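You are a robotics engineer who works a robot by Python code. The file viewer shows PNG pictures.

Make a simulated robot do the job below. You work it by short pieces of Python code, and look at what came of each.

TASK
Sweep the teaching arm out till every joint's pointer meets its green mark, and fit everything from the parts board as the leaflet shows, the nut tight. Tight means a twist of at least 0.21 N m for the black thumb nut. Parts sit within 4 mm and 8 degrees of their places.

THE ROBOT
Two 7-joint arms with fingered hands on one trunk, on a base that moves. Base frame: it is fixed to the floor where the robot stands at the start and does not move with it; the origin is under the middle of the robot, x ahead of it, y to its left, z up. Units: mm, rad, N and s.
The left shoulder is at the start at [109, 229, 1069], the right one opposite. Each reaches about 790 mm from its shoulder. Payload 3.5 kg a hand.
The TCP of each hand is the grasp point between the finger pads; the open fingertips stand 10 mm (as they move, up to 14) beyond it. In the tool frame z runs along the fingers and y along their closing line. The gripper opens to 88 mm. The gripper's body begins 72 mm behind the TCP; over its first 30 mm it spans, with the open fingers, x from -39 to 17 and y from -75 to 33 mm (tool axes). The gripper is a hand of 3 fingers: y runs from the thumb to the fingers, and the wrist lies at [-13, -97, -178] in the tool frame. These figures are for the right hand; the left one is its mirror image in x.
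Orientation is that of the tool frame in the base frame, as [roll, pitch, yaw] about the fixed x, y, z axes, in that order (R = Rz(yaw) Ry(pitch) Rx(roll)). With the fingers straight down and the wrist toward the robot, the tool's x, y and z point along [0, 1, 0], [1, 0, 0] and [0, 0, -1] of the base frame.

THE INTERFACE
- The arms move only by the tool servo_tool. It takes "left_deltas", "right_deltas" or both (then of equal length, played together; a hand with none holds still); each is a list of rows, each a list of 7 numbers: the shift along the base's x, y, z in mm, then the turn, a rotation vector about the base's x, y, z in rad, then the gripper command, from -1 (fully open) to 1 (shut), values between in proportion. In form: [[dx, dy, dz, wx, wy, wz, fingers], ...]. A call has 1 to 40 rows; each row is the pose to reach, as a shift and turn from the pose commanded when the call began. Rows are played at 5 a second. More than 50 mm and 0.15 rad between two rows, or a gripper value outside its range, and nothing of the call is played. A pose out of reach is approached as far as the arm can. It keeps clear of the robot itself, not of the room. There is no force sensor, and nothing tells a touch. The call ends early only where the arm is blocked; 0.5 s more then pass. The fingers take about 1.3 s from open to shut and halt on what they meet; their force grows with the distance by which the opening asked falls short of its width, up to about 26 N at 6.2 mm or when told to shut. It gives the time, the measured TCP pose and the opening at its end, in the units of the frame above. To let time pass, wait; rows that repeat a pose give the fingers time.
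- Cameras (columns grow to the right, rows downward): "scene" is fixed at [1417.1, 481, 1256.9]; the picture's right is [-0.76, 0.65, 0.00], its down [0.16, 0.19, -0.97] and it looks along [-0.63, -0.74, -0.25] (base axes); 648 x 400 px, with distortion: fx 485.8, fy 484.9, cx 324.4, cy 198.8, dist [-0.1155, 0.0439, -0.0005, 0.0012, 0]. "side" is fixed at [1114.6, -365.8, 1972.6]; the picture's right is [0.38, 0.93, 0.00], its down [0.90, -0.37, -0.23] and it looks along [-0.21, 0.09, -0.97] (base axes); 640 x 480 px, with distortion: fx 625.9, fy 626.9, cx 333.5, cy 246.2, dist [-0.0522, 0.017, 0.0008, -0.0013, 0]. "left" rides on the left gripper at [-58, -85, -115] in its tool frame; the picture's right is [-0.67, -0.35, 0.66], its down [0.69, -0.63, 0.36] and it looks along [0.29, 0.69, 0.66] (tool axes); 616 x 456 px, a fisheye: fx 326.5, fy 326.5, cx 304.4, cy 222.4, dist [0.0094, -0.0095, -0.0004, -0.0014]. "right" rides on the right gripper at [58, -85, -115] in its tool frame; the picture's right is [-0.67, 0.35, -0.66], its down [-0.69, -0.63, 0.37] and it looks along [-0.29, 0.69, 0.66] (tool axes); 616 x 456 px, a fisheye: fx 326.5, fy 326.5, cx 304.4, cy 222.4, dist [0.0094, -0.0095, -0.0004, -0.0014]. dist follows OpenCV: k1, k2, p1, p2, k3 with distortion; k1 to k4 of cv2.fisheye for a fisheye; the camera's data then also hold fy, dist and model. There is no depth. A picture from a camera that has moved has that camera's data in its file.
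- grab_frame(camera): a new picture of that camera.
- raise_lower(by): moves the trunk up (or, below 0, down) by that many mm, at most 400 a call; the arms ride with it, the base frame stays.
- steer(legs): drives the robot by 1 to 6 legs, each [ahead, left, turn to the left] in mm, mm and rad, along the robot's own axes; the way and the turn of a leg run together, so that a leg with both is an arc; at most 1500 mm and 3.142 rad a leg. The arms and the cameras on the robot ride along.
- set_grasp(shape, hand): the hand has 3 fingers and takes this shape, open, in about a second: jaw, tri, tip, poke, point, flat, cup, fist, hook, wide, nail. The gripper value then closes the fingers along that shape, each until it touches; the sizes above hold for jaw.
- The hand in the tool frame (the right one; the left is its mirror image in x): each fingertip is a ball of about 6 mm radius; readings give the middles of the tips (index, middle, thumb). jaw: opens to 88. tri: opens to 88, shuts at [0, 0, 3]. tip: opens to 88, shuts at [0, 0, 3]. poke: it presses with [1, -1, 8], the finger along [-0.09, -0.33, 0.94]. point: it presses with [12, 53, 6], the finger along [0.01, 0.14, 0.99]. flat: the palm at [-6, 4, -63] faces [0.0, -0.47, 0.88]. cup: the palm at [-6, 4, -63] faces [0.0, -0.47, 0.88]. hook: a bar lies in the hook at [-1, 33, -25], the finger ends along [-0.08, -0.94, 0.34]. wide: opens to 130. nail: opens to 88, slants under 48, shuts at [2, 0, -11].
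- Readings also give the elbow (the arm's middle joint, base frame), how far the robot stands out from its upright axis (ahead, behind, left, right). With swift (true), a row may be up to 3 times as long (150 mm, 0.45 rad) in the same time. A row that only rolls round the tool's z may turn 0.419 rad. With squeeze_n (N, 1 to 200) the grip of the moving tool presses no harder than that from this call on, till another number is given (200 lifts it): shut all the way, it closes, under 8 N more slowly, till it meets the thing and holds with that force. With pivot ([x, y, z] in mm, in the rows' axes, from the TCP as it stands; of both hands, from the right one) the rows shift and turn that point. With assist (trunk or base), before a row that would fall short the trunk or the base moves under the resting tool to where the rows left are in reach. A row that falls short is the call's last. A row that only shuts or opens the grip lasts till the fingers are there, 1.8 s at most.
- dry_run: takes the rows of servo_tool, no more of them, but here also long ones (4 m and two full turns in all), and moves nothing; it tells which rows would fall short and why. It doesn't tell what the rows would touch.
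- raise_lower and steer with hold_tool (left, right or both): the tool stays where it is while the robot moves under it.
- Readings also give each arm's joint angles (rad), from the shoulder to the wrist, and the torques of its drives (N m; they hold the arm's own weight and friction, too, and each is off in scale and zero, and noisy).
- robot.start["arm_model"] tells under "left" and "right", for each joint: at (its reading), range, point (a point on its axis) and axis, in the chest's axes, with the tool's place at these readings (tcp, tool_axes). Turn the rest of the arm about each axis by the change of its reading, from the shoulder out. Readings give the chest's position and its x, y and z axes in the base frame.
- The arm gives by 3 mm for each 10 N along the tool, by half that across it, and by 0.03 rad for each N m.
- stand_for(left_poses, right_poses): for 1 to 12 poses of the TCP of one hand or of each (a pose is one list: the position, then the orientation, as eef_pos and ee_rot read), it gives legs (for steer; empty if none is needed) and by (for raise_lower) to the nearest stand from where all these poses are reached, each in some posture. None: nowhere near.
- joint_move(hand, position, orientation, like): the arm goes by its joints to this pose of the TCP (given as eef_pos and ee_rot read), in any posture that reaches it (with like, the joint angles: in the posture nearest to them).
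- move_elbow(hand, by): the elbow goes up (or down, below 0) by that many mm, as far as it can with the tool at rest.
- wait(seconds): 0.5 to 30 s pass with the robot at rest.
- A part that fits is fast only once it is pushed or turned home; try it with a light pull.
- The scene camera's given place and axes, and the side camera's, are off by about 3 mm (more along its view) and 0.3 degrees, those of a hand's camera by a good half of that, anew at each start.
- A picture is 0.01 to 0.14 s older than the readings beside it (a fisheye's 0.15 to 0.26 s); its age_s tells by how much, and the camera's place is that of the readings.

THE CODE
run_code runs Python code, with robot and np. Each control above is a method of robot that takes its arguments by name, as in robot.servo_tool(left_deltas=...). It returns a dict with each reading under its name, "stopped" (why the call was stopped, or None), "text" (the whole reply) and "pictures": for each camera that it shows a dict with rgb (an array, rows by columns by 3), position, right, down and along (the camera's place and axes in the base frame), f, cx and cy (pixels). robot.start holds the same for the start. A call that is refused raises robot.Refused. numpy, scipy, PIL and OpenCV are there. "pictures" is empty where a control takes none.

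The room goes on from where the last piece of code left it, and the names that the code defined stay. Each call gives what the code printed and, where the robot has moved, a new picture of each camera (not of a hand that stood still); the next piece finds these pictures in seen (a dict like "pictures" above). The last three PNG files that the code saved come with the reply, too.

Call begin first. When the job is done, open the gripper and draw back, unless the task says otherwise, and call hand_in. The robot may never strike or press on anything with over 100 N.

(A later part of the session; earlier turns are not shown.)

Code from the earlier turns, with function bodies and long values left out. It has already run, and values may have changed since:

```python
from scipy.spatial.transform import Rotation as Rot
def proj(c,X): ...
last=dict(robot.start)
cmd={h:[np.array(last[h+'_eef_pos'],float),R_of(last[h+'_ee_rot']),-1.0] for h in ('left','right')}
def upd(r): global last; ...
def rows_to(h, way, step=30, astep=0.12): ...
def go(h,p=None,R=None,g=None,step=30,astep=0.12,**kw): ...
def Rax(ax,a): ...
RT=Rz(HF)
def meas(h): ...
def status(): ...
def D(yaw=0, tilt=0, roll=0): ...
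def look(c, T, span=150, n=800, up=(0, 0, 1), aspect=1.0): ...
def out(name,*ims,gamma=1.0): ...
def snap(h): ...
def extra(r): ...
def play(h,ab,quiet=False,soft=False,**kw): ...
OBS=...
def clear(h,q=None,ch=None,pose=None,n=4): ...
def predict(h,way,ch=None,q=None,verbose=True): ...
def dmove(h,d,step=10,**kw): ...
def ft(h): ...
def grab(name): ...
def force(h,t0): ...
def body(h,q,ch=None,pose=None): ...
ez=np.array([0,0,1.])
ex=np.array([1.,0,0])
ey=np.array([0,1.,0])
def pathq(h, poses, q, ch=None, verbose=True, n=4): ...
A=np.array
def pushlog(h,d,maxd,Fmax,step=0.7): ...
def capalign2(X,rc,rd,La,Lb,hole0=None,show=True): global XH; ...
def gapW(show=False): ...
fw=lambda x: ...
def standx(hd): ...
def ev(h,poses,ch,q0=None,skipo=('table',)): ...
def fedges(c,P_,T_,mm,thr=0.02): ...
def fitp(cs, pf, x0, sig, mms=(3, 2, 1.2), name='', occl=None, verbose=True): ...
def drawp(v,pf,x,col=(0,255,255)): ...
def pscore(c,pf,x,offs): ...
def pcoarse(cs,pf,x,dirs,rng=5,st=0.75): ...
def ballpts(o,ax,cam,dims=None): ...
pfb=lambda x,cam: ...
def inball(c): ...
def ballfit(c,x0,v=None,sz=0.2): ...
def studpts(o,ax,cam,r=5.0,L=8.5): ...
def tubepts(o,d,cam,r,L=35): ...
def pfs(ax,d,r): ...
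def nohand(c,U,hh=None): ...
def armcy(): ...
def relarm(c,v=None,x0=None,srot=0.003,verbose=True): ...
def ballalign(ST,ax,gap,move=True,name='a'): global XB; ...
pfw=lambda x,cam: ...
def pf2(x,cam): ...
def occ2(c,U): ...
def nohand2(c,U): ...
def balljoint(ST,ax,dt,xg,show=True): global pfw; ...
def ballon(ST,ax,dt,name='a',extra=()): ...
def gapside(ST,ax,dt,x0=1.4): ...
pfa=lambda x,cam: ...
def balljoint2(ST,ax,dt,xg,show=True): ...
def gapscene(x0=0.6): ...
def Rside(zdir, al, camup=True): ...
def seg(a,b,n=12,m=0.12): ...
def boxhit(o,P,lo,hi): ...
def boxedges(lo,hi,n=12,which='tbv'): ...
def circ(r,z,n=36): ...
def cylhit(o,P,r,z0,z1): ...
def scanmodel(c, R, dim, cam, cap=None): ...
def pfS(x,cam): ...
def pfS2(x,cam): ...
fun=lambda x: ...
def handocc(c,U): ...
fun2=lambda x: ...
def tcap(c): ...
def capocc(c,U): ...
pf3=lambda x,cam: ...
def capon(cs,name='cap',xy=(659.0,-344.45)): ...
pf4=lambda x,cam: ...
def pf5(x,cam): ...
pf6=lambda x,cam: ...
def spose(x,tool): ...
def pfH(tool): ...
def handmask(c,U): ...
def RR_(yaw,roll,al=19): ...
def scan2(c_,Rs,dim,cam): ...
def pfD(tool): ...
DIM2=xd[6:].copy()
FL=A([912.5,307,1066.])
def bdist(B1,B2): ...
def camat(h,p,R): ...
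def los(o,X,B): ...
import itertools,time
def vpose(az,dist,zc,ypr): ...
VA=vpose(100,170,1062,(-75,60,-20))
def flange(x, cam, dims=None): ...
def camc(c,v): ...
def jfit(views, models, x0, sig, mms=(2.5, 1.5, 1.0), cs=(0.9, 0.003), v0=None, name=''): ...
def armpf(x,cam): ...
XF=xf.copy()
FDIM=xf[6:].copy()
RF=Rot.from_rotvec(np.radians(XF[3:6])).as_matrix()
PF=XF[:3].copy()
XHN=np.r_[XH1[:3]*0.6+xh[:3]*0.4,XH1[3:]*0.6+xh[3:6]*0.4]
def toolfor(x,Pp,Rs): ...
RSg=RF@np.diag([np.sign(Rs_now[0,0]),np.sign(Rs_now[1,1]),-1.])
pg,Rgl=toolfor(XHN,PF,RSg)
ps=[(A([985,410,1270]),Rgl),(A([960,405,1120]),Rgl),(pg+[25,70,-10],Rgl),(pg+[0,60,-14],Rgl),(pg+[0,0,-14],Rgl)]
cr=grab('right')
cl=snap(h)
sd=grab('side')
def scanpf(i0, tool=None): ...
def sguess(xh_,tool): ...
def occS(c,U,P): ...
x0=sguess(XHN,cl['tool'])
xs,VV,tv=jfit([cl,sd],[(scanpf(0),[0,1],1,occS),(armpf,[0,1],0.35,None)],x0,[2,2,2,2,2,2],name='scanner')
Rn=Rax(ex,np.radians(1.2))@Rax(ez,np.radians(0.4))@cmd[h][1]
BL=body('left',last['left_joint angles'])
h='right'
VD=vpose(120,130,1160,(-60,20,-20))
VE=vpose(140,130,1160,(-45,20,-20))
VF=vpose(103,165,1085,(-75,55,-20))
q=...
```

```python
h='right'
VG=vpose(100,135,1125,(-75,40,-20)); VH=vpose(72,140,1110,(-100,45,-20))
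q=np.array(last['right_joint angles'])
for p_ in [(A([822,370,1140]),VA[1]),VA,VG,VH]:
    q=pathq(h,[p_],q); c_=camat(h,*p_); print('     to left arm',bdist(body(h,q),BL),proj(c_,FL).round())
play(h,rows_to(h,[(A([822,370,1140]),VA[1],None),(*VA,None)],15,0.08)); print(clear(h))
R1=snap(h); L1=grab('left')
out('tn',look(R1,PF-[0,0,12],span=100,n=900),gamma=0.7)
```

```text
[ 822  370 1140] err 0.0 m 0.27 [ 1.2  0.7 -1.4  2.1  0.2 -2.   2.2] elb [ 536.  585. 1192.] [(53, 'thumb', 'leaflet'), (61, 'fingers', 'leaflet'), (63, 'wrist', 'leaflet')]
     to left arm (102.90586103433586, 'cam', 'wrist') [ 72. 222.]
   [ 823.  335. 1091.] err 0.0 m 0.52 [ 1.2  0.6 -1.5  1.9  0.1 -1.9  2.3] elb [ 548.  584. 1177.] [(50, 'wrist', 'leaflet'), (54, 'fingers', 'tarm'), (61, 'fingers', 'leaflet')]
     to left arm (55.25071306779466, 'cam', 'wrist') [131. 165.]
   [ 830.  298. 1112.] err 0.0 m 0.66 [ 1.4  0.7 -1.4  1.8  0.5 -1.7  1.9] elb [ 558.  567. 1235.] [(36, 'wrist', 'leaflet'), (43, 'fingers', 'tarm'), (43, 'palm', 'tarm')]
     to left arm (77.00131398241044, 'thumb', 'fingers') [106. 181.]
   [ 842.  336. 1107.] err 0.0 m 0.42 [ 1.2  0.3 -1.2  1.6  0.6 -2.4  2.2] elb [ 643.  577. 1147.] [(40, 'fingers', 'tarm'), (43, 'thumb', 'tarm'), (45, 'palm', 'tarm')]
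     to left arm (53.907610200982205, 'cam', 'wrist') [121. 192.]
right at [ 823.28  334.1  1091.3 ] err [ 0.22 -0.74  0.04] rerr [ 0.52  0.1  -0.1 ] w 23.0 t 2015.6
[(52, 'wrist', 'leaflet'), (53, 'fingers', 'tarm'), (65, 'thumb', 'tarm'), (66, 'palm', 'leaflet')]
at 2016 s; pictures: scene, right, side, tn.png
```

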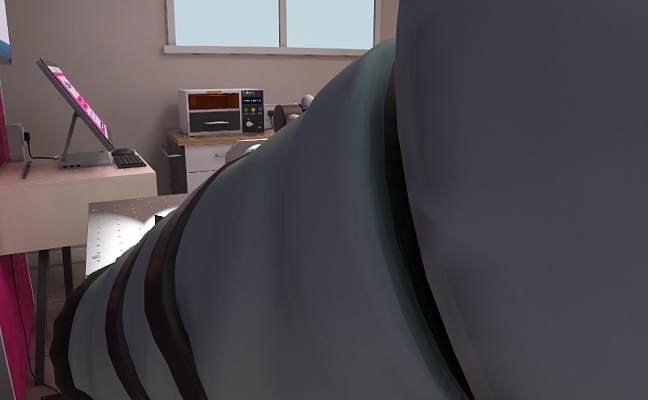

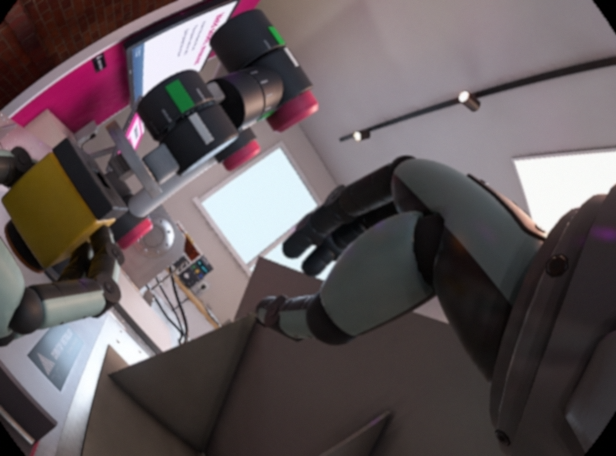

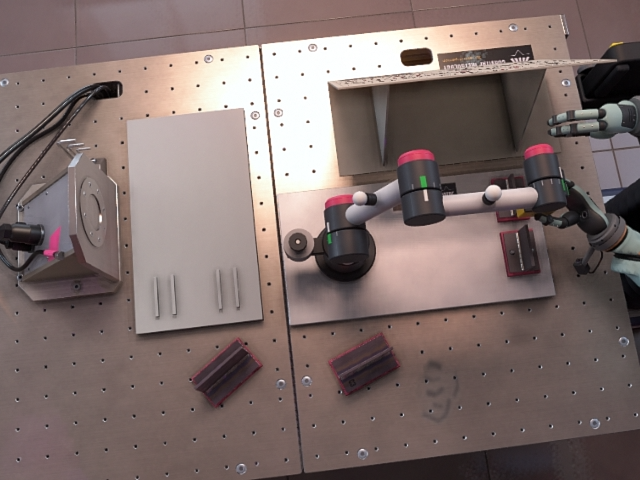

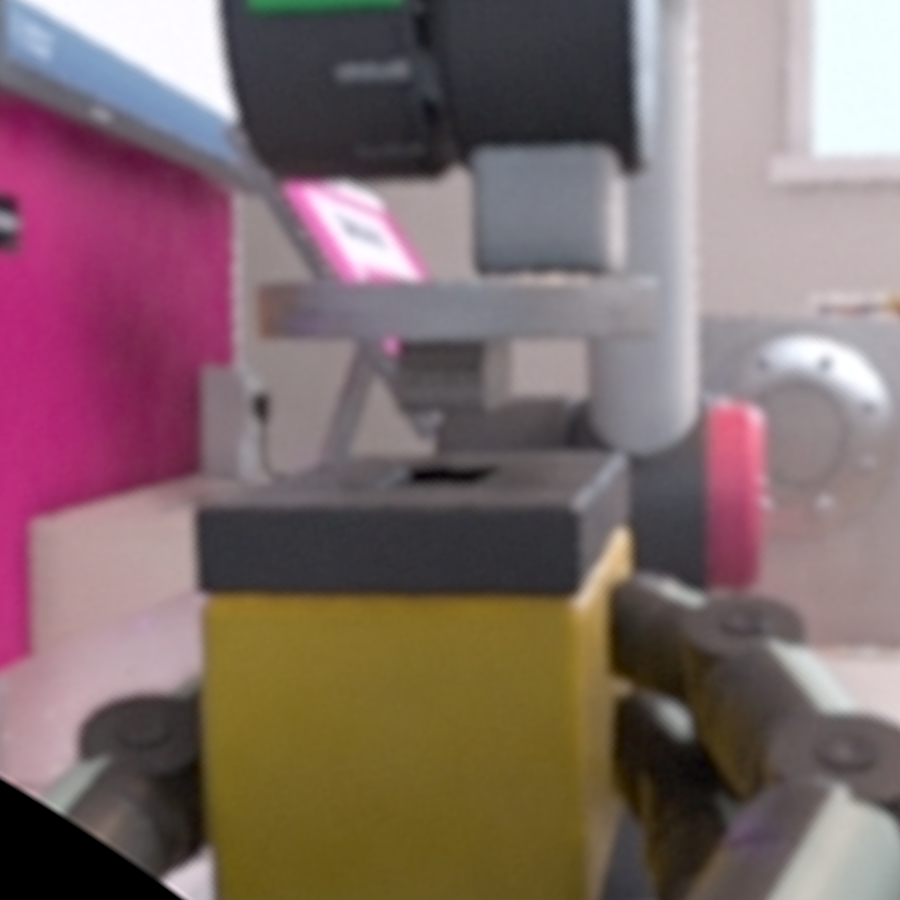

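```python
h='right'
VG=vpose(98,135,1115,(-77,38,-20)); VH=vpose(70,140,1105,(-104,40,-20))
q=np.array(last['right_joint angles'])
for p_ in [VG,(VH[0]+[-5,10,0],VH[1]),VH]:
    q=pathq(h,[p_],q); c_=camat(h,*p_); print('     to left arm',bdist(body(h,q),BL),proj(c_,FL).round())
play(h,rows_to(h,[(*VG,None)],12,0.07)); print(clear(h)); R2=snap(h)
play(h,rows_to(h,[(VH[0]+[-5,10,0],VH[1],None),(*VH,None)],12,0.07)); print(clear(h)); R3=snap(h); L1=grab('left')
out('tn',*[look(v,PF-[0,0,12],span=100,n=640) for v in (R1,R2,R3)],gamma=0.7)
```

```text
[ 829.  301. 1097.] err 0.0 m 0.66 [ 1.4  0.6 -1.4  1.8  0.6 -1.7  2. ] elb [ 566.  564. 1237.] [(40, 'wrist', 'leaflet'), (43, 'fingers', 'tarm'), (44, 'palm', 'tarm')]
     to left arm (66.67509105796489, 'thumb', 'fingers') [133. 162.]
   [ 835.  353. 1092.] err 0.0 m 0.24 [ 1.1  0.3 -1.1  1.6  0.8 -2.6  2.3] elb [ 648.  583. 1134.] [(43, 'fingers', 'tarm'), (46, 'palm', 'tarm'), (51, 'thumb', 'tarm')]
     to left arm (50.086529959244686, 'cam', 'wrist') [143. 141.]
   [ 840.  343. 1092.] err 0.0 m 0.28 [ 1.1  0.3 -1.1  1.6  0.7 -2.6  2.3] elb [ 654.  581. 1139.] [(39, 'fingers', 'tarm'), (45, 'palm', 'tarm'), (49, 'thumb', 'tarm')]
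     to left arm (48.28993509106766, 'cam', 'wrist') [148. 159.]
right at [ 828.83  298.56 1097.2 ] err [-0.64 -2.51 -0.24] rerr [ 0.39 -0.05  0.06] w 23.0 t 2017.8
[(41, 'fingers', 'tarm'), (42, 'palm', 'tarm'), (46, 'wrist', 'leaflet'), (49, 'fore', 'leaflet')]
right at [ 839.84  342.03 1090.7 ] err [ 0.22 -0.76 -0.99] rerr [ 0.09 -0.11 -0.18] w 23.0 t 2020.3
[(38, 'fingers', 'tarm'), (46, 'palm', 'tarm'), (48, 'thumb', 'tarm'), (77, 'fore', 'leaflet')]
at 2021 s; pictures: scene, right, side, tn.png
```

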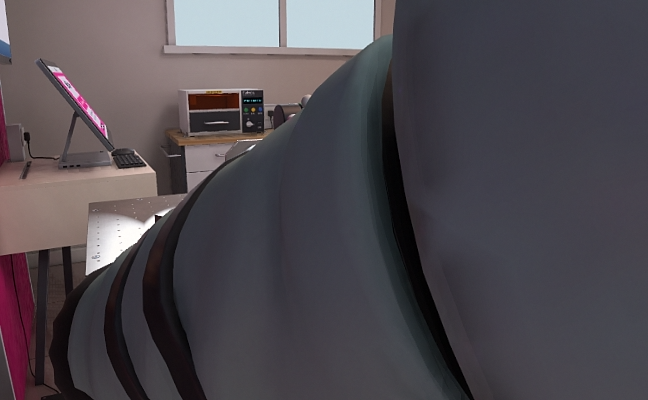

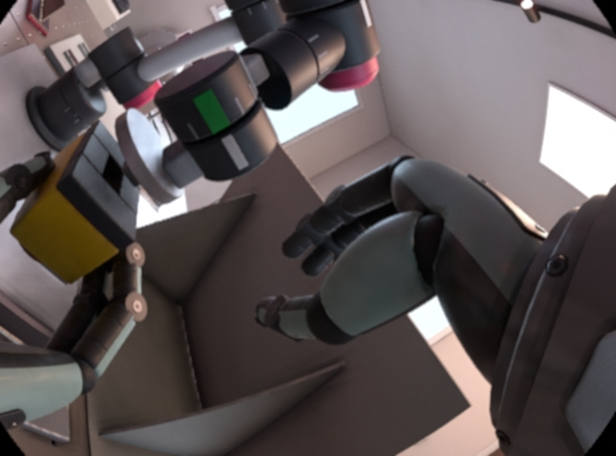

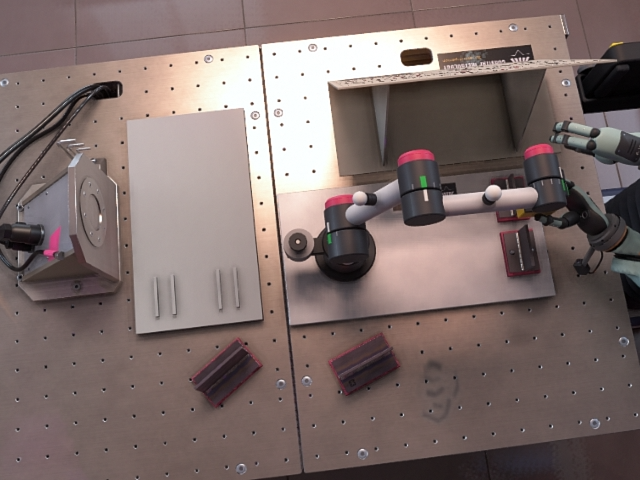

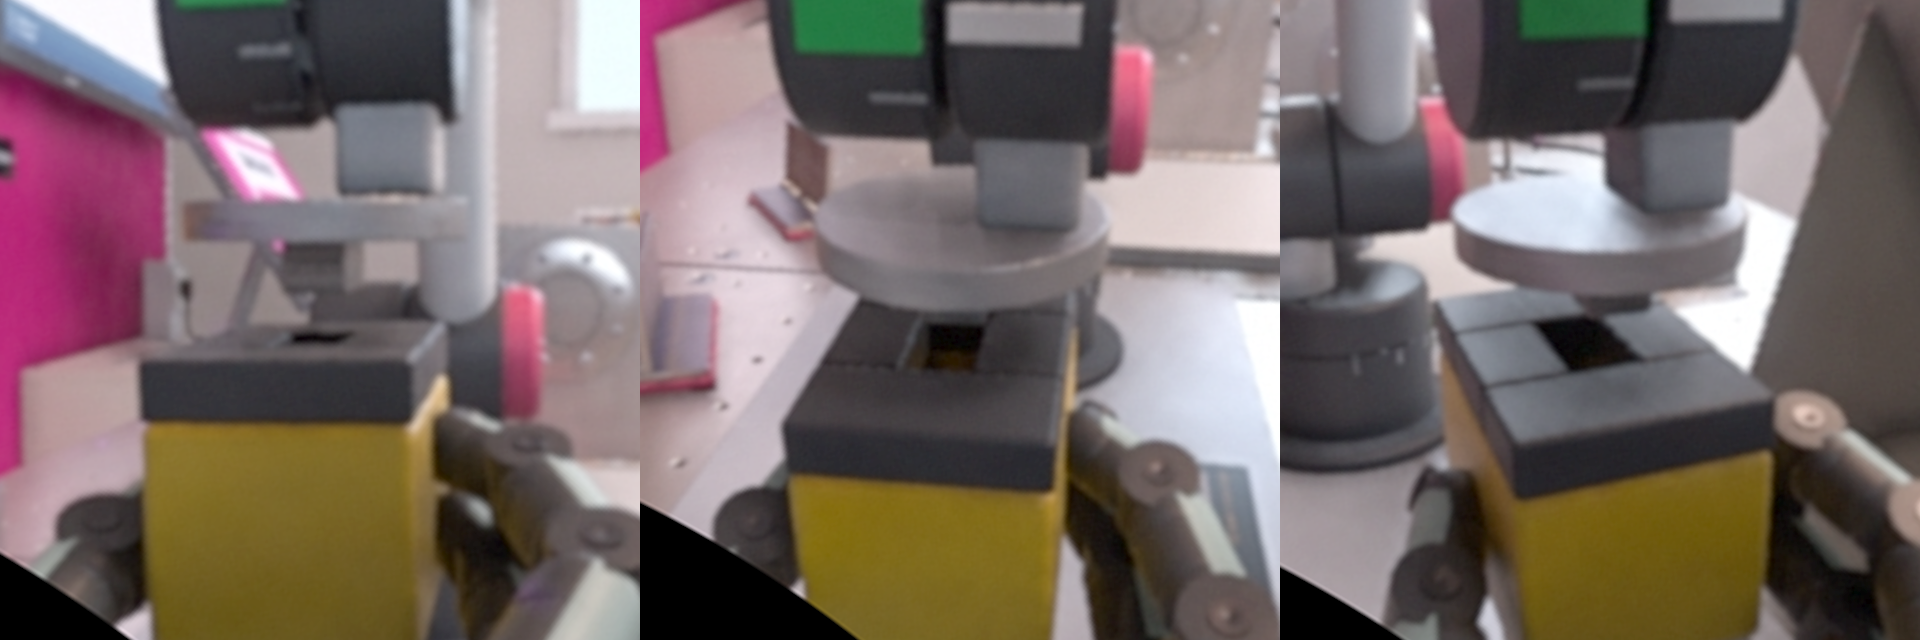

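```python
def scan3(x,cam):
    c_=x[:3]; Rs=Rot.from_rotvec(np.radians(x[3:6])).as_matrix()@RSg
    wx,wy,hp,hb,px,py,mx,my=x[12:20] if len(x)>12 else DIM2; o=Rs.T@(cam-c_)
    lo=A([-wx/2,-wy/2,hp]);hi=A([wx/2,wy/2,hb]); lo2=A([-px/2,-py/2,0]);hi2=A([px/2,py/2,hp])
    P1,T1_=boxedges(lo,hi,n=14); P2,T2_=boxedges(lo2,hi2,which='bv',n=16); P5,T5=boxedges(A([-mx/2,-my/2,0]),A([mx/2,my/2,hp]),which='b',n=8)
    S_=[seg([s*mx/2,t*my/2,0],[s*px/2,t*my/2,0],5) for s in(1,-1) for t in (1,-1)]
    P3,T3_=circ(15.9,hb+13.5)
    P=np.vstack([P1,P2,P5,P3]);T=np.vstack([T1_,T2_,T5,T3_])
    m=~boxhit(o,P,lo+0.5,hi-0.5)&~boxhit(o,P,lo2+0.3,hi2-0.3)&~cylhit(o,P,15.5,hb,hb+13.5)
    Pw=c_+P@Rs.T; m&=~cylhit(cam-PF,Pw-PF,23,-0.5,7)&~boxhit(cam-PF,Pw-PF,A([-5.5,-11,-8.5]),A([5.5,11,0]))
    return Pw,T@Rs.T,m
SBOX=[None]
def behindS(cam,P):
    c_,Rs=SBOX[0]; return boxhit(Rs.T@(cam-c_),(P-c_)@Rs,A([-19.5,-29,-0.5]),A([19.5,29,56]))
def flange3(x,cam):
    P,T,m=flange(x[6:12],cam,FDIM); return P,T,m&~behindS(cam,P)
def occA(c,U,P): return ~behindS(c['position'],P)&handmask(c,U)
def rel(x):
    Rs=Rot.from_rotvec(np.radians(x[3:6])).as_matrix()@RSg; Rf_=Rot.from_rotvec(np.radians(x[9:12])).as_matrix()
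    d=Rf_.T@(x[:3]-x[6:9]); rv=np.degrees(Rot.from_matrix(Rs@(Rf_@RF.T@RSg).T).as_rotvec()); print('  plate minus flange',d.round(2),'rot',rv.round(2)); return d,rv
x0=np.r_[sguess(XHN,L1['tool']),XF[:6],DIM2]; x0[3]-=2; SBOX[0]=(x0[:3],RSg); print(x0[:6])
sig=[2,2,2,2,2,2, .4,.7,.4,.3,.3,.4, .5,.5,.3,.5,.5,.5,.3,.3]
t=time.time()
xj,VJ,tv=jfit([R1,R2,R3,L1],[(scan3,[0,1,2,3],1,occS),(flange3,[0,1,2],1,None),(armpf,[0,1,2,3],0.3,occA)],x0,sig,mms=(2.5,1.5,1.0,0.8),name='joint'); rel(xj); print(time.time()-t)
out('tn',*[drawp(drawp(look(v,PF-[0,0,12],span=85,n=640),scan3,xj),flange3,xj,(255,255,0)) for v in VJ[:3]],gamma=0.7)
```

```text
[ 915.89  305.39 1047.26   -0.82    0.17    0.01]
joint [ 914.89  306.73 1047.73   -0.38    0.7    -0.82  912.83  308.35 1063.5    -1.97    0.18    0.23   37.17   56.27    7.99   41.4    37.12   55.43   10.8
   20.79] 
  sd [0.14 0.23 0.15 0.09 0.08 0.06 0.13 0.22 0.15 0.11 0.11 0.28 0.08 0.17 0.06 0.1  0.07 0.22 0.1  0.18] n [201, 146, 191, 52, 101, 103, 103, 635, 555, 406, 360]
  cams [(array([ 0.9, -0.4, -0.2]), array([ 0.03, -0.02, -0.  ])), (array([ 1.1, -0.1,  0.1]), array([-0.09,  0.09, -0.24])), (array([-0.6, -1.2, -0.5]), array([-0.06,  0.11,  0.05])), (array([-0.4,  1.3, -0.5]), array([-0.01,  0.2 ,  0.01]))]
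  plate minus flange [  2.11  -1.09 -15.8 ] rot [ 0.23  0.99 -0.73]
93.36769270896912
at 2021 s; pictures: tn.png
```

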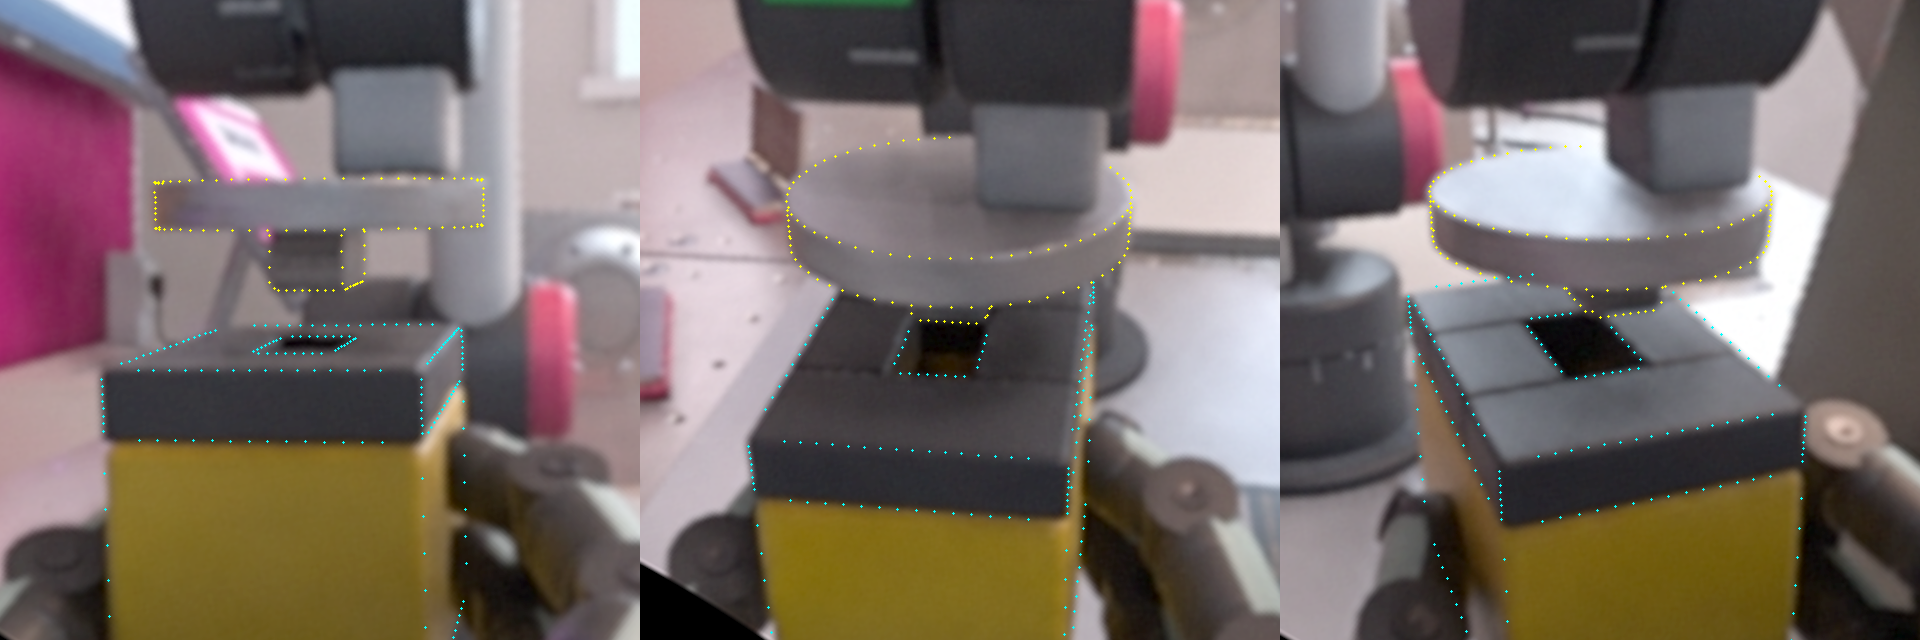

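```python
DIM2=xj[12:].copy(); XF[:6]=xj[6:12]; PF=XF[:3].copy(); NF=Rot.from_rotvec(np.radians(XF[3:6])).as_matrix()
def correct(x,gap,gain=1.0,rot=True):
    d,rv=rel(x); Rm=Rot.from_rotvec(-np.radians(rv)*(1 if rot else 0)).as_matrix()
    p,R,_=cmd['left']; pm=meas('left')[0]; piv=x[:3]
    mv=NF@A([-d[0]*gain,-d[1]*gain,-gap-d[2]])+(Rm@(pm-piv)-(pm-piv))
    go('left',p+mv,Rm@R,step=3)
def track(xp,prev,name='track',mms=(2,1.2,0.8)):
    robot.wait(seconds=0.5); Rr=grab('right'); Ll=grab('left')
    x0=xp[:12].copy(); x0[:3]+=Ll['tool'][0]-prev['tool'][0]; SBOX[0]=(x0[:3],RSg)
    x,V,tv_=jfit([Rr,Ll],[(scan3,[0,1],1,occS),(flange3,[0],1,None),(armpf,[0,1],0.3,occA)],x0,[1.5,1.5,1.5,1,1,1,.2,.2,.2,.15,.15,.15],mms=mms,name=name); rel(x)
    return x,V,Ll
def showt(x,V,name='tn'):
    out(name,drawp(drawp(look(V[0],PF-[0,0,8],span=75,n=900),scan3,x),flange3,x,(255,255,0)),look(V[0],PF-[0,0,8],span=75,n=900),gamma=0.7)
h='left'
correct(xj,10.0)
t=time.time(); xt,VT,Lp=track(xj,L1); print(time.time()-t); showt(xt,VT)
```

```text
plate minus flange [  2.11  -1.09 -15.8 ] rot [ 0.23  0.99 -0.73]
Traceback (most recent call last):
  File "code332", line 16, in <module>
    correct(xj,10.0)
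    ~~~~~~~^^^^^^^^^
  File "code332", line 7, in correct
    go('left',p+mv,Rm@R,step=3)
    ~~^^^^^^^^^^^^^^^^^^^^^^^^^
  File "code3", line 42, in go
    return play(h,rows_to(h,[(p,R,g)],step,astep),**kw)
  File "code17", line 10, in play
    r=upd(robot.servo_tool(**{h+'_deltas':rel(h,ch)},**kw))
                                          ~~~^^^^^^
TypeError: rel() takes 1 positional argument but 2 were given
at 2021 s; pictures: none, as the robot has not moved
```

```python
import linecache,re
relS=rel
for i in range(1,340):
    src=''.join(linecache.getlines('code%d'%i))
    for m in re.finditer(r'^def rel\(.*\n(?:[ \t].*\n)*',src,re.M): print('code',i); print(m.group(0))
# check that no other helper was overwritten in this stretch
import ast,collections
defs=collections.defaultdict(list)
for i in range(1,340):
    src=''.join(linecache.getlines('code%d'%i))
    try: tr=ast.parse(src)
    except Exception: continue
    for n in tr.body:
        if isinstance(n,ast.FunctionDef): defs[n.name].append(i)
print({k:v for k,v in defs.items() if len(v)>1 and v[-1]>=303})
print('no longer functions',[k for k in defs if not callable(globals().get(k))])
```

```text
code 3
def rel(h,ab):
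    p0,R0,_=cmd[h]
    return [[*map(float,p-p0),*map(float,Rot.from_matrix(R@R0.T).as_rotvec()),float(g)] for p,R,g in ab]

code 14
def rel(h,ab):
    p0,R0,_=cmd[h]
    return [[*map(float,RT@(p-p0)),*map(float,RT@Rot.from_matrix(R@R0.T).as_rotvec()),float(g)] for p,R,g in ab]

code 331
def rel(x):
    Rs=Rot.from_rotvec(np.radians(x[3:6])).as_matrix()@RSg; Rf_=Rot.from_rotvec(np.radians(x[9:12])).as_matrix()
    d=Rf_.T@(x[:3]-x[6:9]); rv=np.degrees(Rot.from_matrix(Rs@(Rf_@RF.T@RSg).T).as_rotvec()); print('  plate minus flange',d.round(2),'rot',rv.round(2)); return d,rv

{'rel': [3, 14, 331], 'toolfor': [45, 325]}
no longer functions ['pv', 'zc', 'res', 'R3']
at 2021 s; pictures: none, as the robot has not moved
```

```python
def rel(h,ab):
    p0,R0,_=cmd[h]
    return [[*map(float,RT@(p-p0)),*map(float,RT@Rot.from_matrix(R@R0.T).as_rotvec()),float(g)] for p,R,g in ab]
new=set()
for i in range(303,340):
    src=''.join(linecache.getlines('code%d'%i))
    try: tr=ast.parse(src)
    except Exception: continue
    for n in tr.body:
        if isinstance(n,ast.FunctionDef): new.add(n.name); continue
        for m in ast.walk(n):
            if isinstance(m,ast.Name) and isinstance(m.ctx,ast.Store): new.add(m.id)
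import dis,types
def gl(code):
    s={i.argval for i in dis.get_instructions(code) if i.opname=='LOAD_GLOBAL'}
    for k in code.co_consts:
        if isinstance(k,types.CodeType): s|=gl(k)
    return s
for k,v in defs.items():
    f=globals().get(k)
    if callable(f) and hasattr(f,'__code__') and v[-1]<303:
        u=gl(f.__code__)&new-{'rel','h'}
        if u: print(k,u,end='; ')
print()
for k,f in OBS.items():
    print(k,gl(f.__code__)&new,end='; ')
def correct(x,gap,gain=1.0,rot=True):
    d,rv=relS(x); Rm=Rot.from_rotvec(-np.radians(rv)*(1 if rot else 0)).as_matrix()
    p,R,_=cmd['left']; pm=meas('left')[0]; piv=x[:3]
    mv=NF@A([-d[0]*gain,-d[1]*gain,-gap-d[2]])+(Rm@(pm-piv)-(pm-piv))
    go('left',p+mv,Rm@R,step=3)
def track(xp,prev,name='track',mms=(2,1.2,0.8)):
    robot.wait(seconds=0.5); Rr=grab('right'); Ll=grab('left')
    x0=xp[:12].copy(); x0[:3]+=Ll['tool'][0]-prev['tool'][0]; SBOX[0]=(x0[:3],RSg)
    x,V,tv_=jfit([Rr,Ll],[(scan3,[0,1],1,occS),(flange3,[0],1,None),(armpf,[0,1],0.3,occA)],x0,[1.5,1.5,1.5,1,1,1,.2,.2,.2,.15,.15,.15],mms=mms,name=name); relS(x)
    return x,V,Ll
```

```text
Tcheck {'c'}; Tviews {'c'}; push2 {'t0'}; push3 {'t0'}; sweep3 {'t0'}; nud {'t0'}; over_post {'Rg'}; 
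leaflet set(); sup1 set(); sup2 set(); table set(); fixture set(); pendant set(); desk set(); tarm set(); tees set();
at 2021 s; pictures: none, as the robot has not moved
```

```python
h='left'
correct(xj,10.0)
t=time.time(); xt,VT,Lp=track(xj,L1); print(time.time()-t); showt(xt,VT)
```

```text
plate minus flange [  2.11  -1.09 -15.8 ] rot [ 0.23  0.99 -0.73]
left at [ 913.    310.04 1026.4 ] err [ 2.02 -0.37 -1.93] rerr [ 0.05  0.45 -0.11] w 30.0 t 2021.6
track [ 913.33  308.51 1053.39   -0.97    0.21   -0.06  912.93  308.37 1063.56   -2.02    0.06    0.21] 
  sd [0.17 0.24 0.17 0.11 0.11 0.1  0.15 0.17 0.16 0.1  0.11 0.15] n [168, 51, 100, 405, 417]
  cams [(array([-0.5, -1.1, -0.3]), array([ 0.03,  0.09, -0.02])), (array([-0. ,  0. , -0.4]), array([-0.04,  0.21, -0.04]))]
  plate minus flange [  0.41   0.5  -10.16] rot [-0.31  0.63  0.05]
26.845757007598877
at 2022 s; pictures: scene, left, side, tn.png
```

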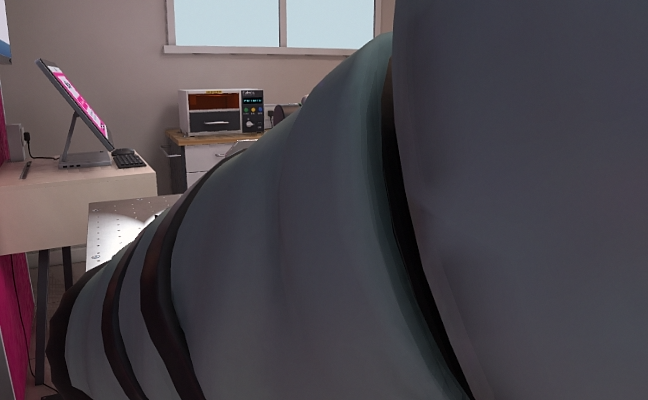

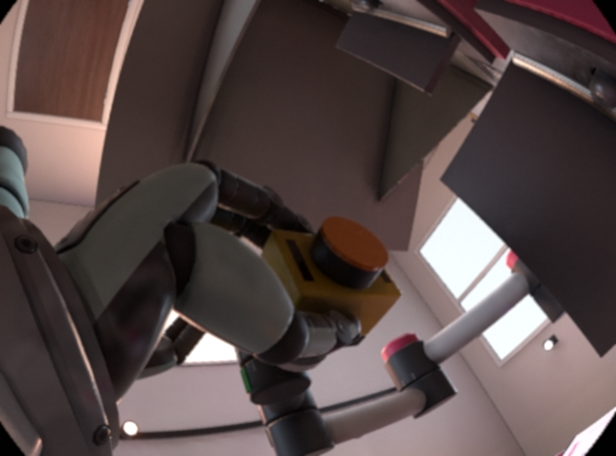

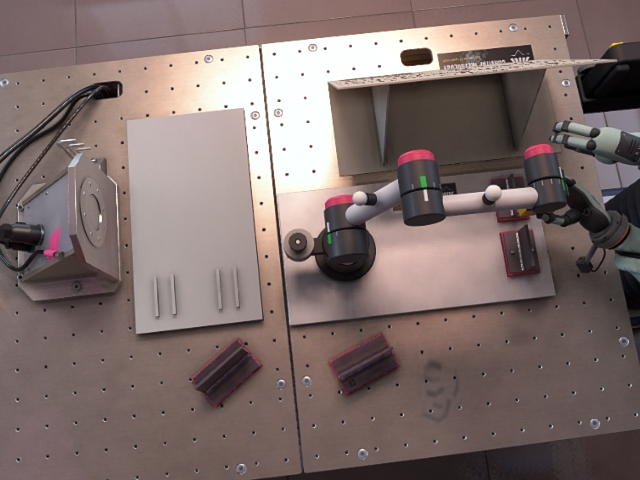

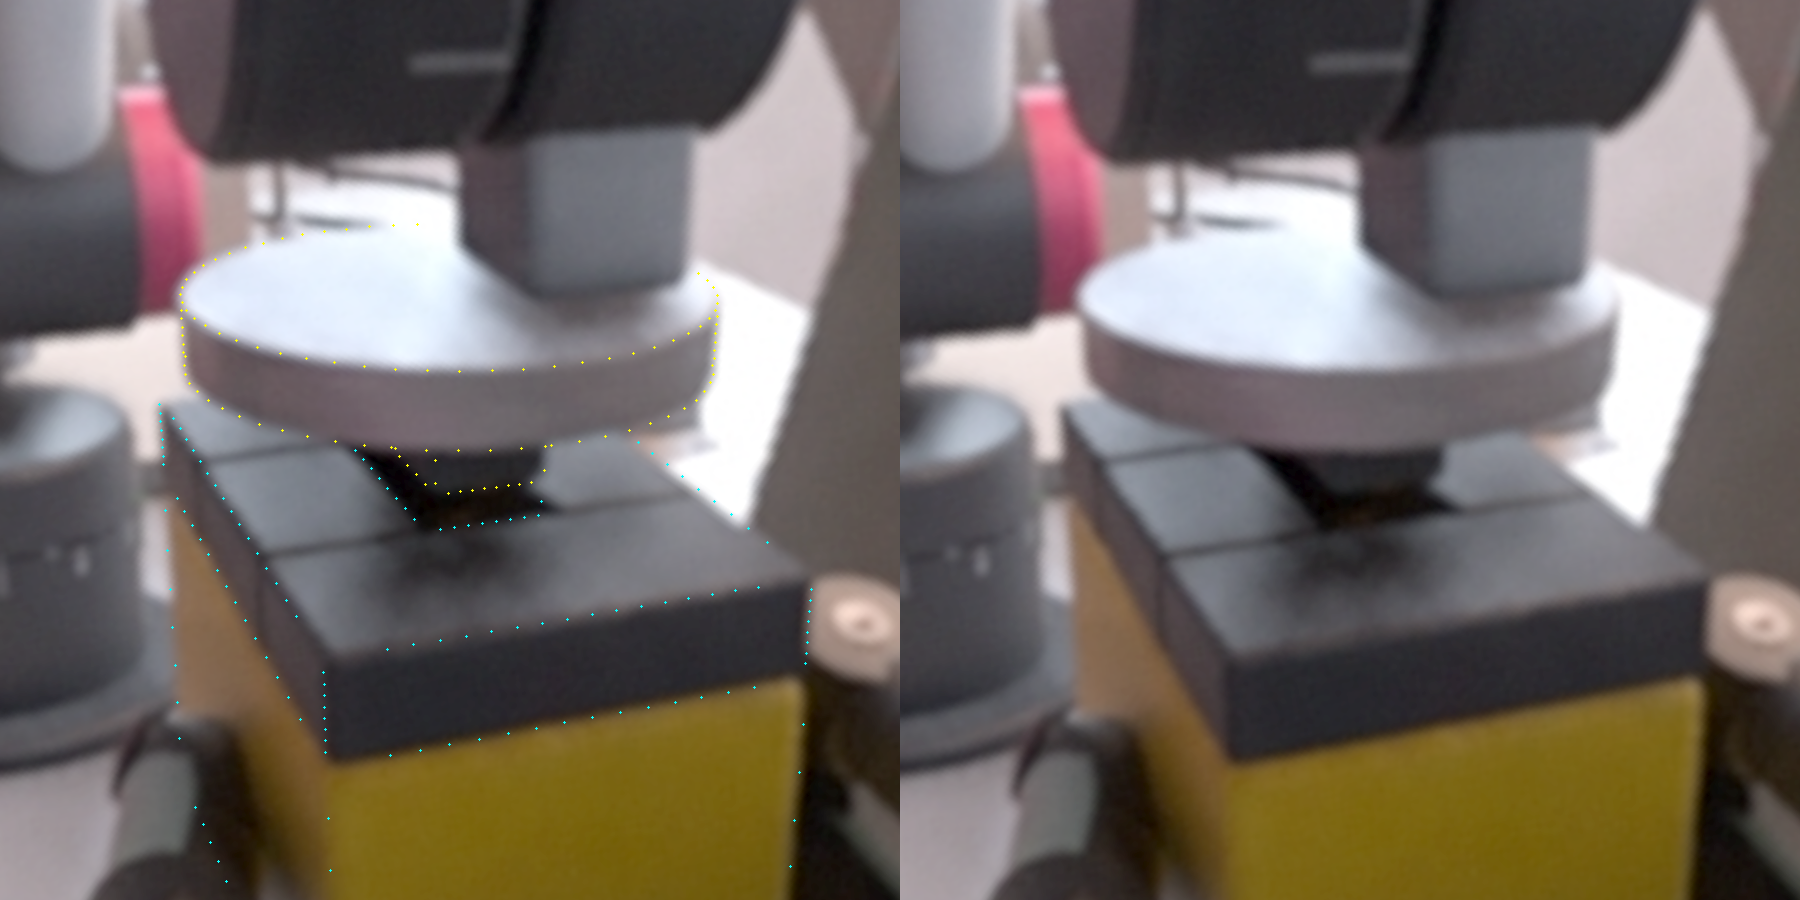

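```python
h='left'
dmove(h,NF@A([-0.4,-0.4,0.8]),quiet=True)
t0=pushlog(h,NF[:,2],4.2,4,step=0.7); print(force(h,t0))
xt,VT,Lp=track(xt,Lp); showt(xt,VT)
```

```text
[(0.7, 0.1, 1.4), (1.4, 0.5, 1.2), (2.1, 0.2, 2.1), (2.8, -0.3, 2.1), (3.5, 0.6, 4.2), (4.2, -0.0, 4.2)] at [ 911.94  309.01 1032.4 ]
[ 0.22  0.26 -0.03]
track [ 912.37  307.44 1058.5    -0.37    0.26   -0.19  913.06  308.4  1063.69   -2.03    0.04    0.21] 
  sd [0.17 0.25 0.18 0.11 0.12 0.1  0.15 0.18 0.16 0.11 0.12 0.15] n [141, 52, 83, 403, 439]
  cams [(array([-0.4, -1.4, -0.2]), array([ 0.04,  0.05, -0.07])), (array([-0.1,  0.2, -1.1]), array([-0.11,  0.1 , -0.03]))]
  plate minus flange [-0.68 -0.77 -5.22] rot [ 0.3   0.7  -0.08]
at 2026 s; pictures: scene, left, side, tn.png
```

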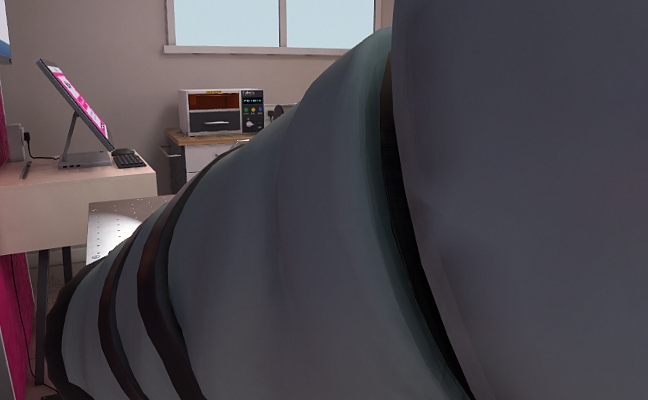

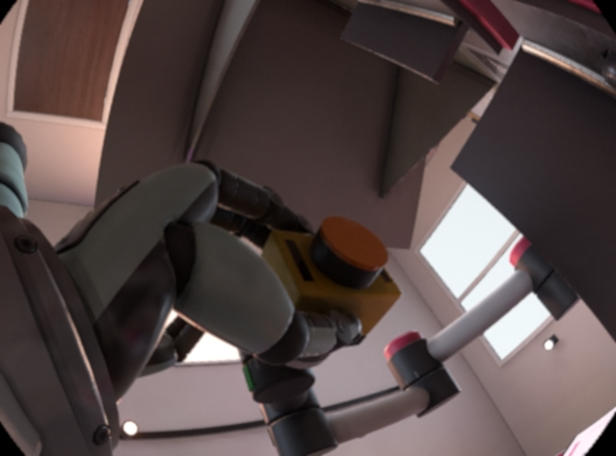

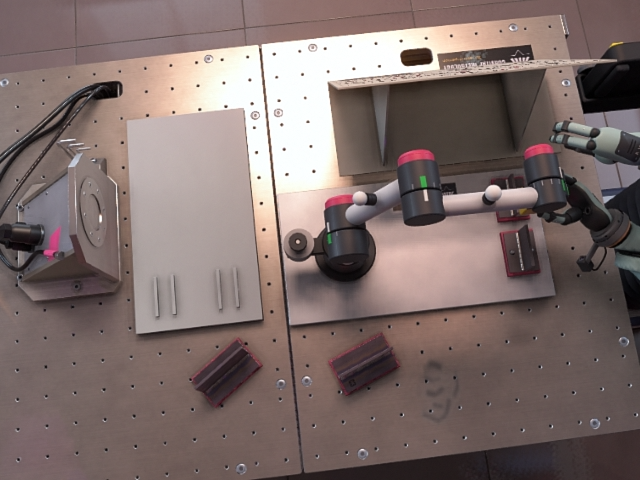

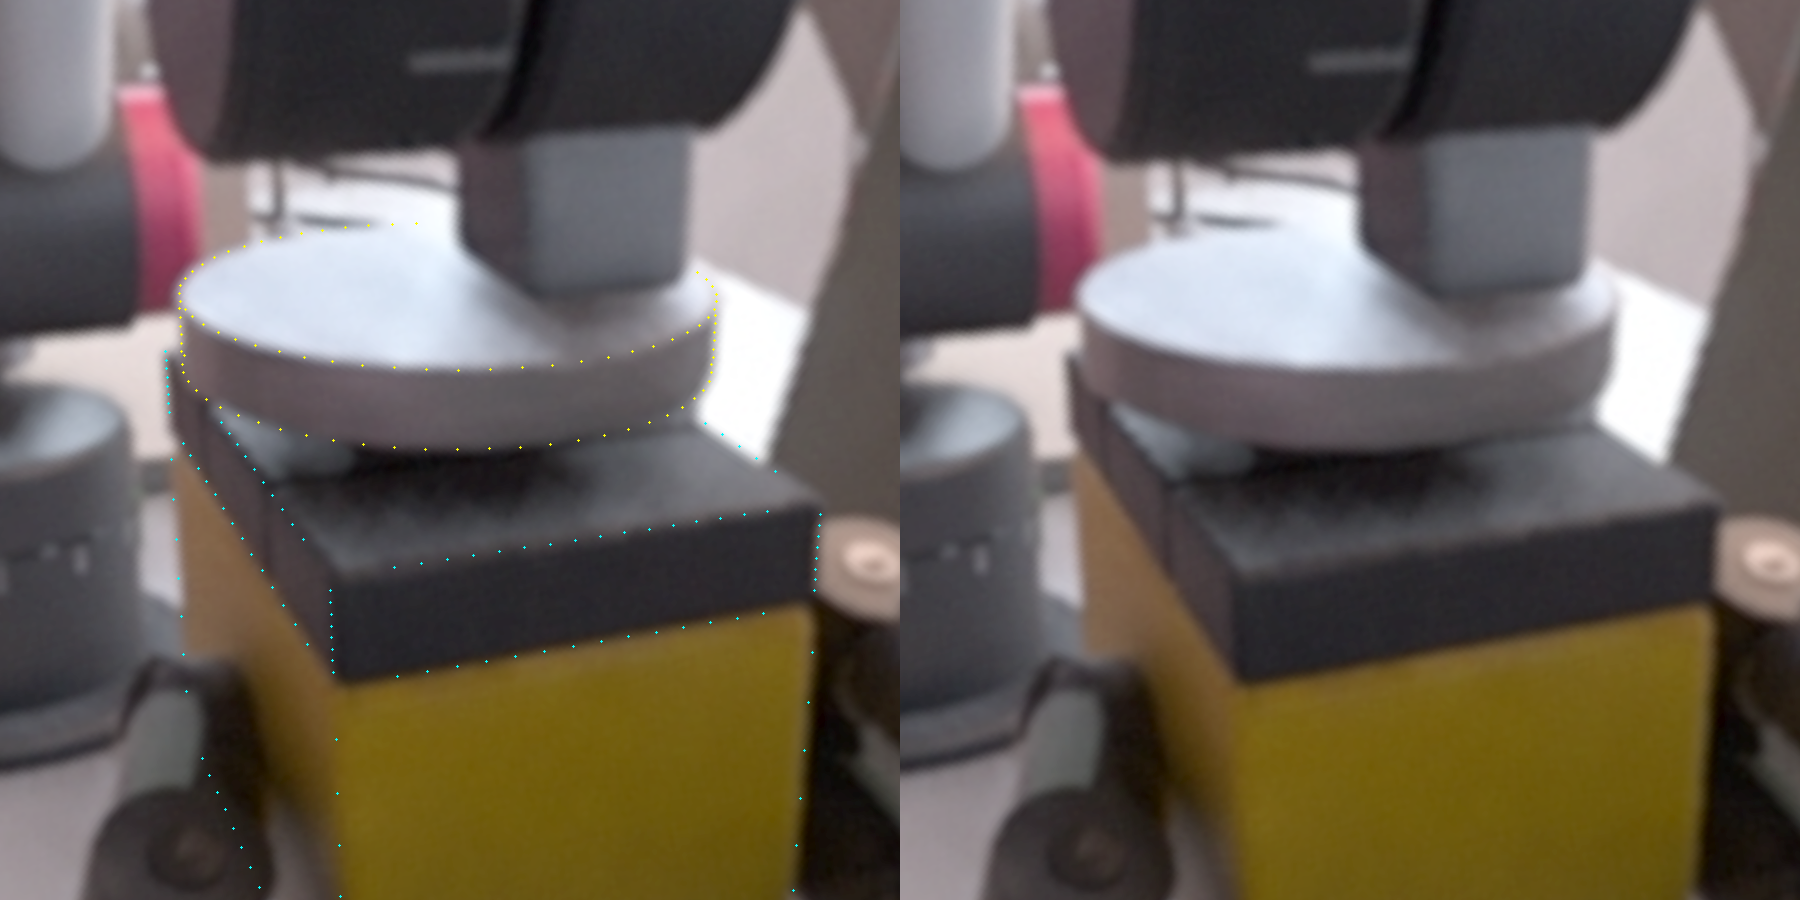

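```python
h='left'
dmove(h,NF@A([0.5,0.6,0.5]),quiet=True)
t0b=pushlog(h,NF[:,2],6.0,6,step=0.5); print(force(h,t0)); ft(h)
xt,VT,Lp=track(xt,Lp); showt(xt,VT)
```

```text
[(0.5, -0.6, 0.0), (1.0, -0.9, 1.4), (1.5, 0.2, 1.0), (2.0, -0.3, 1.1), (2.5, -0.2, 4.1), (3.0, -0.3, 4.1), (3.5, 0.5, 5.7), (4.0, 0.5, 5.7), (4.5, 2.4, 6.0), (5.0, 2.7, 6.0), (5.5, 5.5, 4.0), (6.0, 5.6, 4.0)] at [ 912.9   308.56 1036.4 ]
[-1.46  1.22  5.94]
left tips [[-3.1, 21.2, 3.7], [8.0, 21.8, 3.2], [0.0, -23.3, 1.8]] w 29.8 tq [20.72, 2.88, 6.33, 4.45, -0.9, -1.61, -0.2]
track [ 912.78  307.33 1063.24   -0.46   -0.42   -0.47  913.08  308.49 1063.83   -1.89    0.08    0.21] 
  sd [0.17 0.25 0.18 0.11 0.12 0.11 0.15 0.18 0.16 0.11 0.12 0.15] n [135, 55, 77, 389, 517]
  cams [(array([ 0.2, -1.5, -0.9]), array([-0.06,  0.01, -0.04])), (array([-0.2,  0. , -0.4]), array([-0.19,  0.04, -0.05]))]
  plate minus flange [-0.31 -1.13 -0.63] rot [ 0.07 -0.03 -0.35]
at 2031 s; pictures: scene, left, side, tn.png
```

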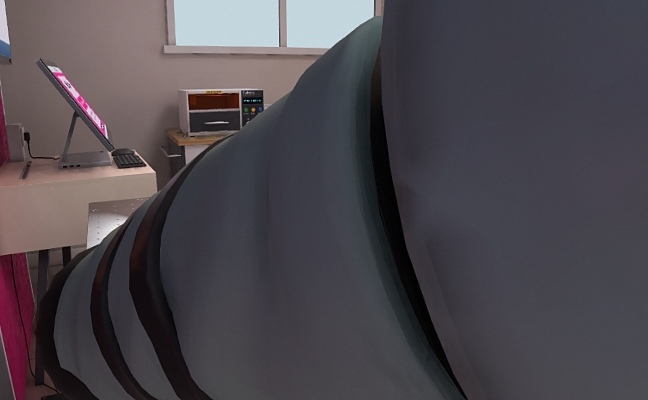

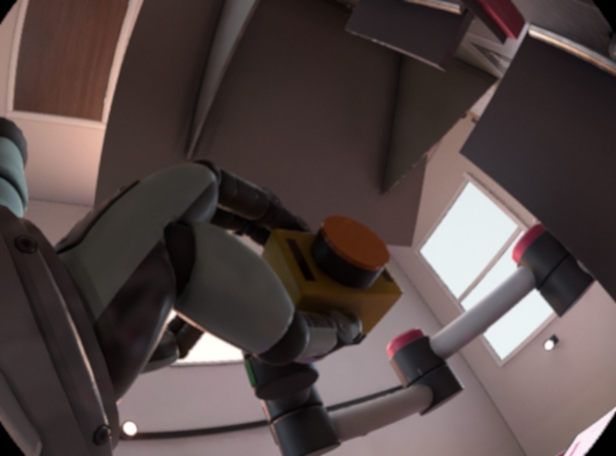

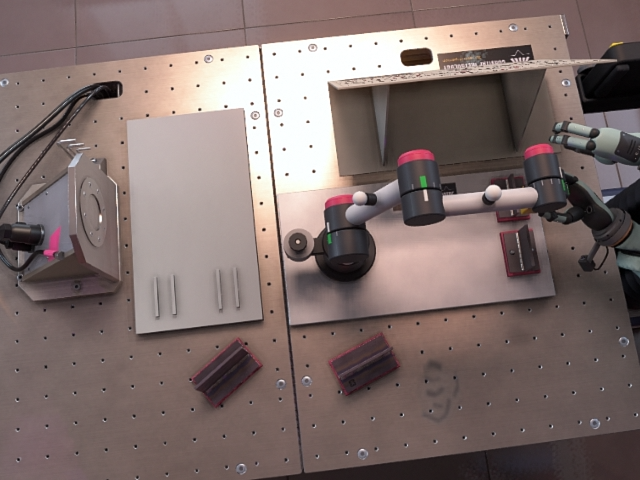

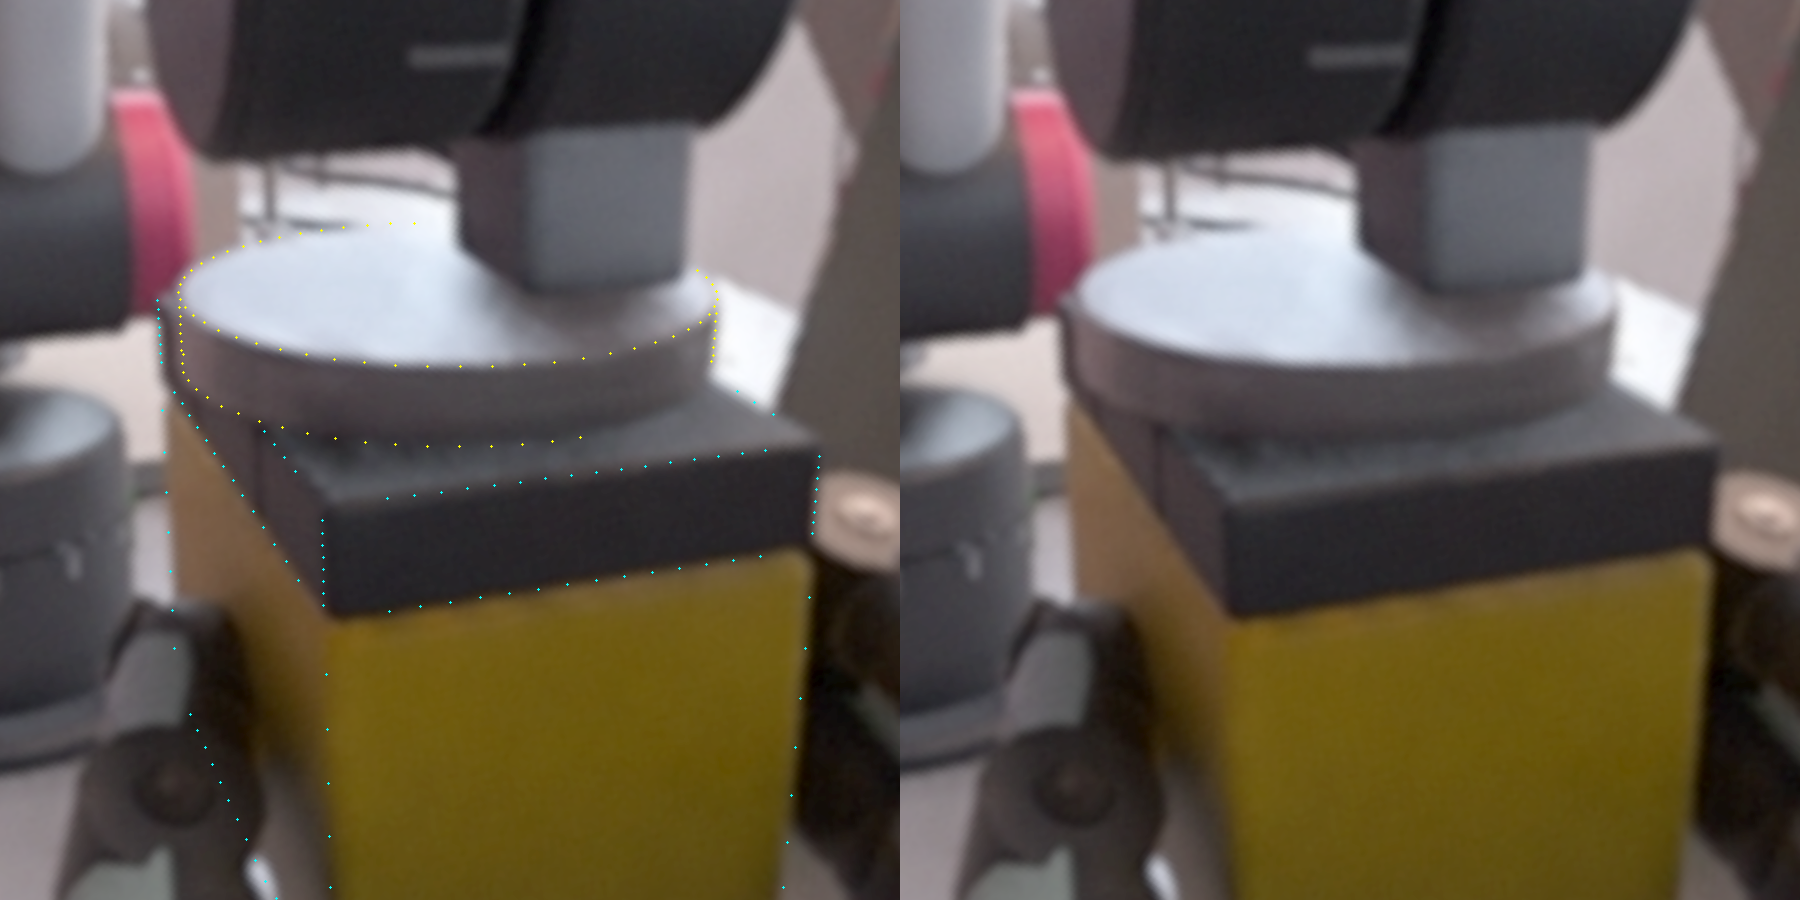

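```python
h='left'
def steps(d,n,step,stop):
    log=[]
    for i in range(n):
        dmove(h,A(d)*step,quiet=True); f=force(h,t0); log.append((round(float(cmd[h][0][2]),1),round(float(f[2]),1),round(float(meas(h)[0][2]),1)))
        if stop(f): break
    print(log,f)
steps(NF[:,2],4,0.5,lambda f:f[2]>8)
Ra=snap('right')
steps(-NF[:,2],14,0.5,lambda f:f[2]<-3.5)
xt2,VT2,Lp2=track(xt,Lp)
out('tn',look(Ra,PF-[0,0,8],span=75,n=900),look(VT2[0],PF-[0,0,8],span=75,n=900),gamma=0.7)
```

```text
[(1040.3, 6.5, 1036.5), (1040.8, 7.6, 1036.8), (1041.3, 7.8, 1038.9), (1041.8, 8.6, 1039.1)] [-0.02 -0.94  8.59]
[(1041.3, 7.6, 1039.3), (1040.8, 6.0, 1039.2), (1040.3, 5.7, 1039.1), (1039.8, 5.0, 1039.1), (1039.3, 2.7, 1038.8), (1038.8, 2.0, 1038.6), (1038.3, 0.8, 1038.4), (1037.8, -3.0, 1037.0), (1037.3, -2.9, 1036.9), (1036.8, -4.7, 1036.6)] [-2.04  0.98 -4.75]
track [ 913.05  308.46 1063.73   -0.2    -0.33   -0.55  913.1   308.61 1064.04   -1.72    0.12    0.21] 
  sd [0.18 0.26 0.18 0.12 0.12 0.11 0.15 0.18 0.16 0.12 0.11 0.15] n [136, 46, 83, 386, 472]
  cams [(array([ 0.2, -1.3, -1.4]), array([-0.09, -0.07, -0.09])), (array([-0.2, -0.5, -1.1]), array([-0.18,  0.08, -0.05]))]
  plate minus flange [-0.04 -0.13 -0.32] rot [ 0.16  0.03 -0.43]
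at 2038 s; pictures: scene, side, tn.png
```

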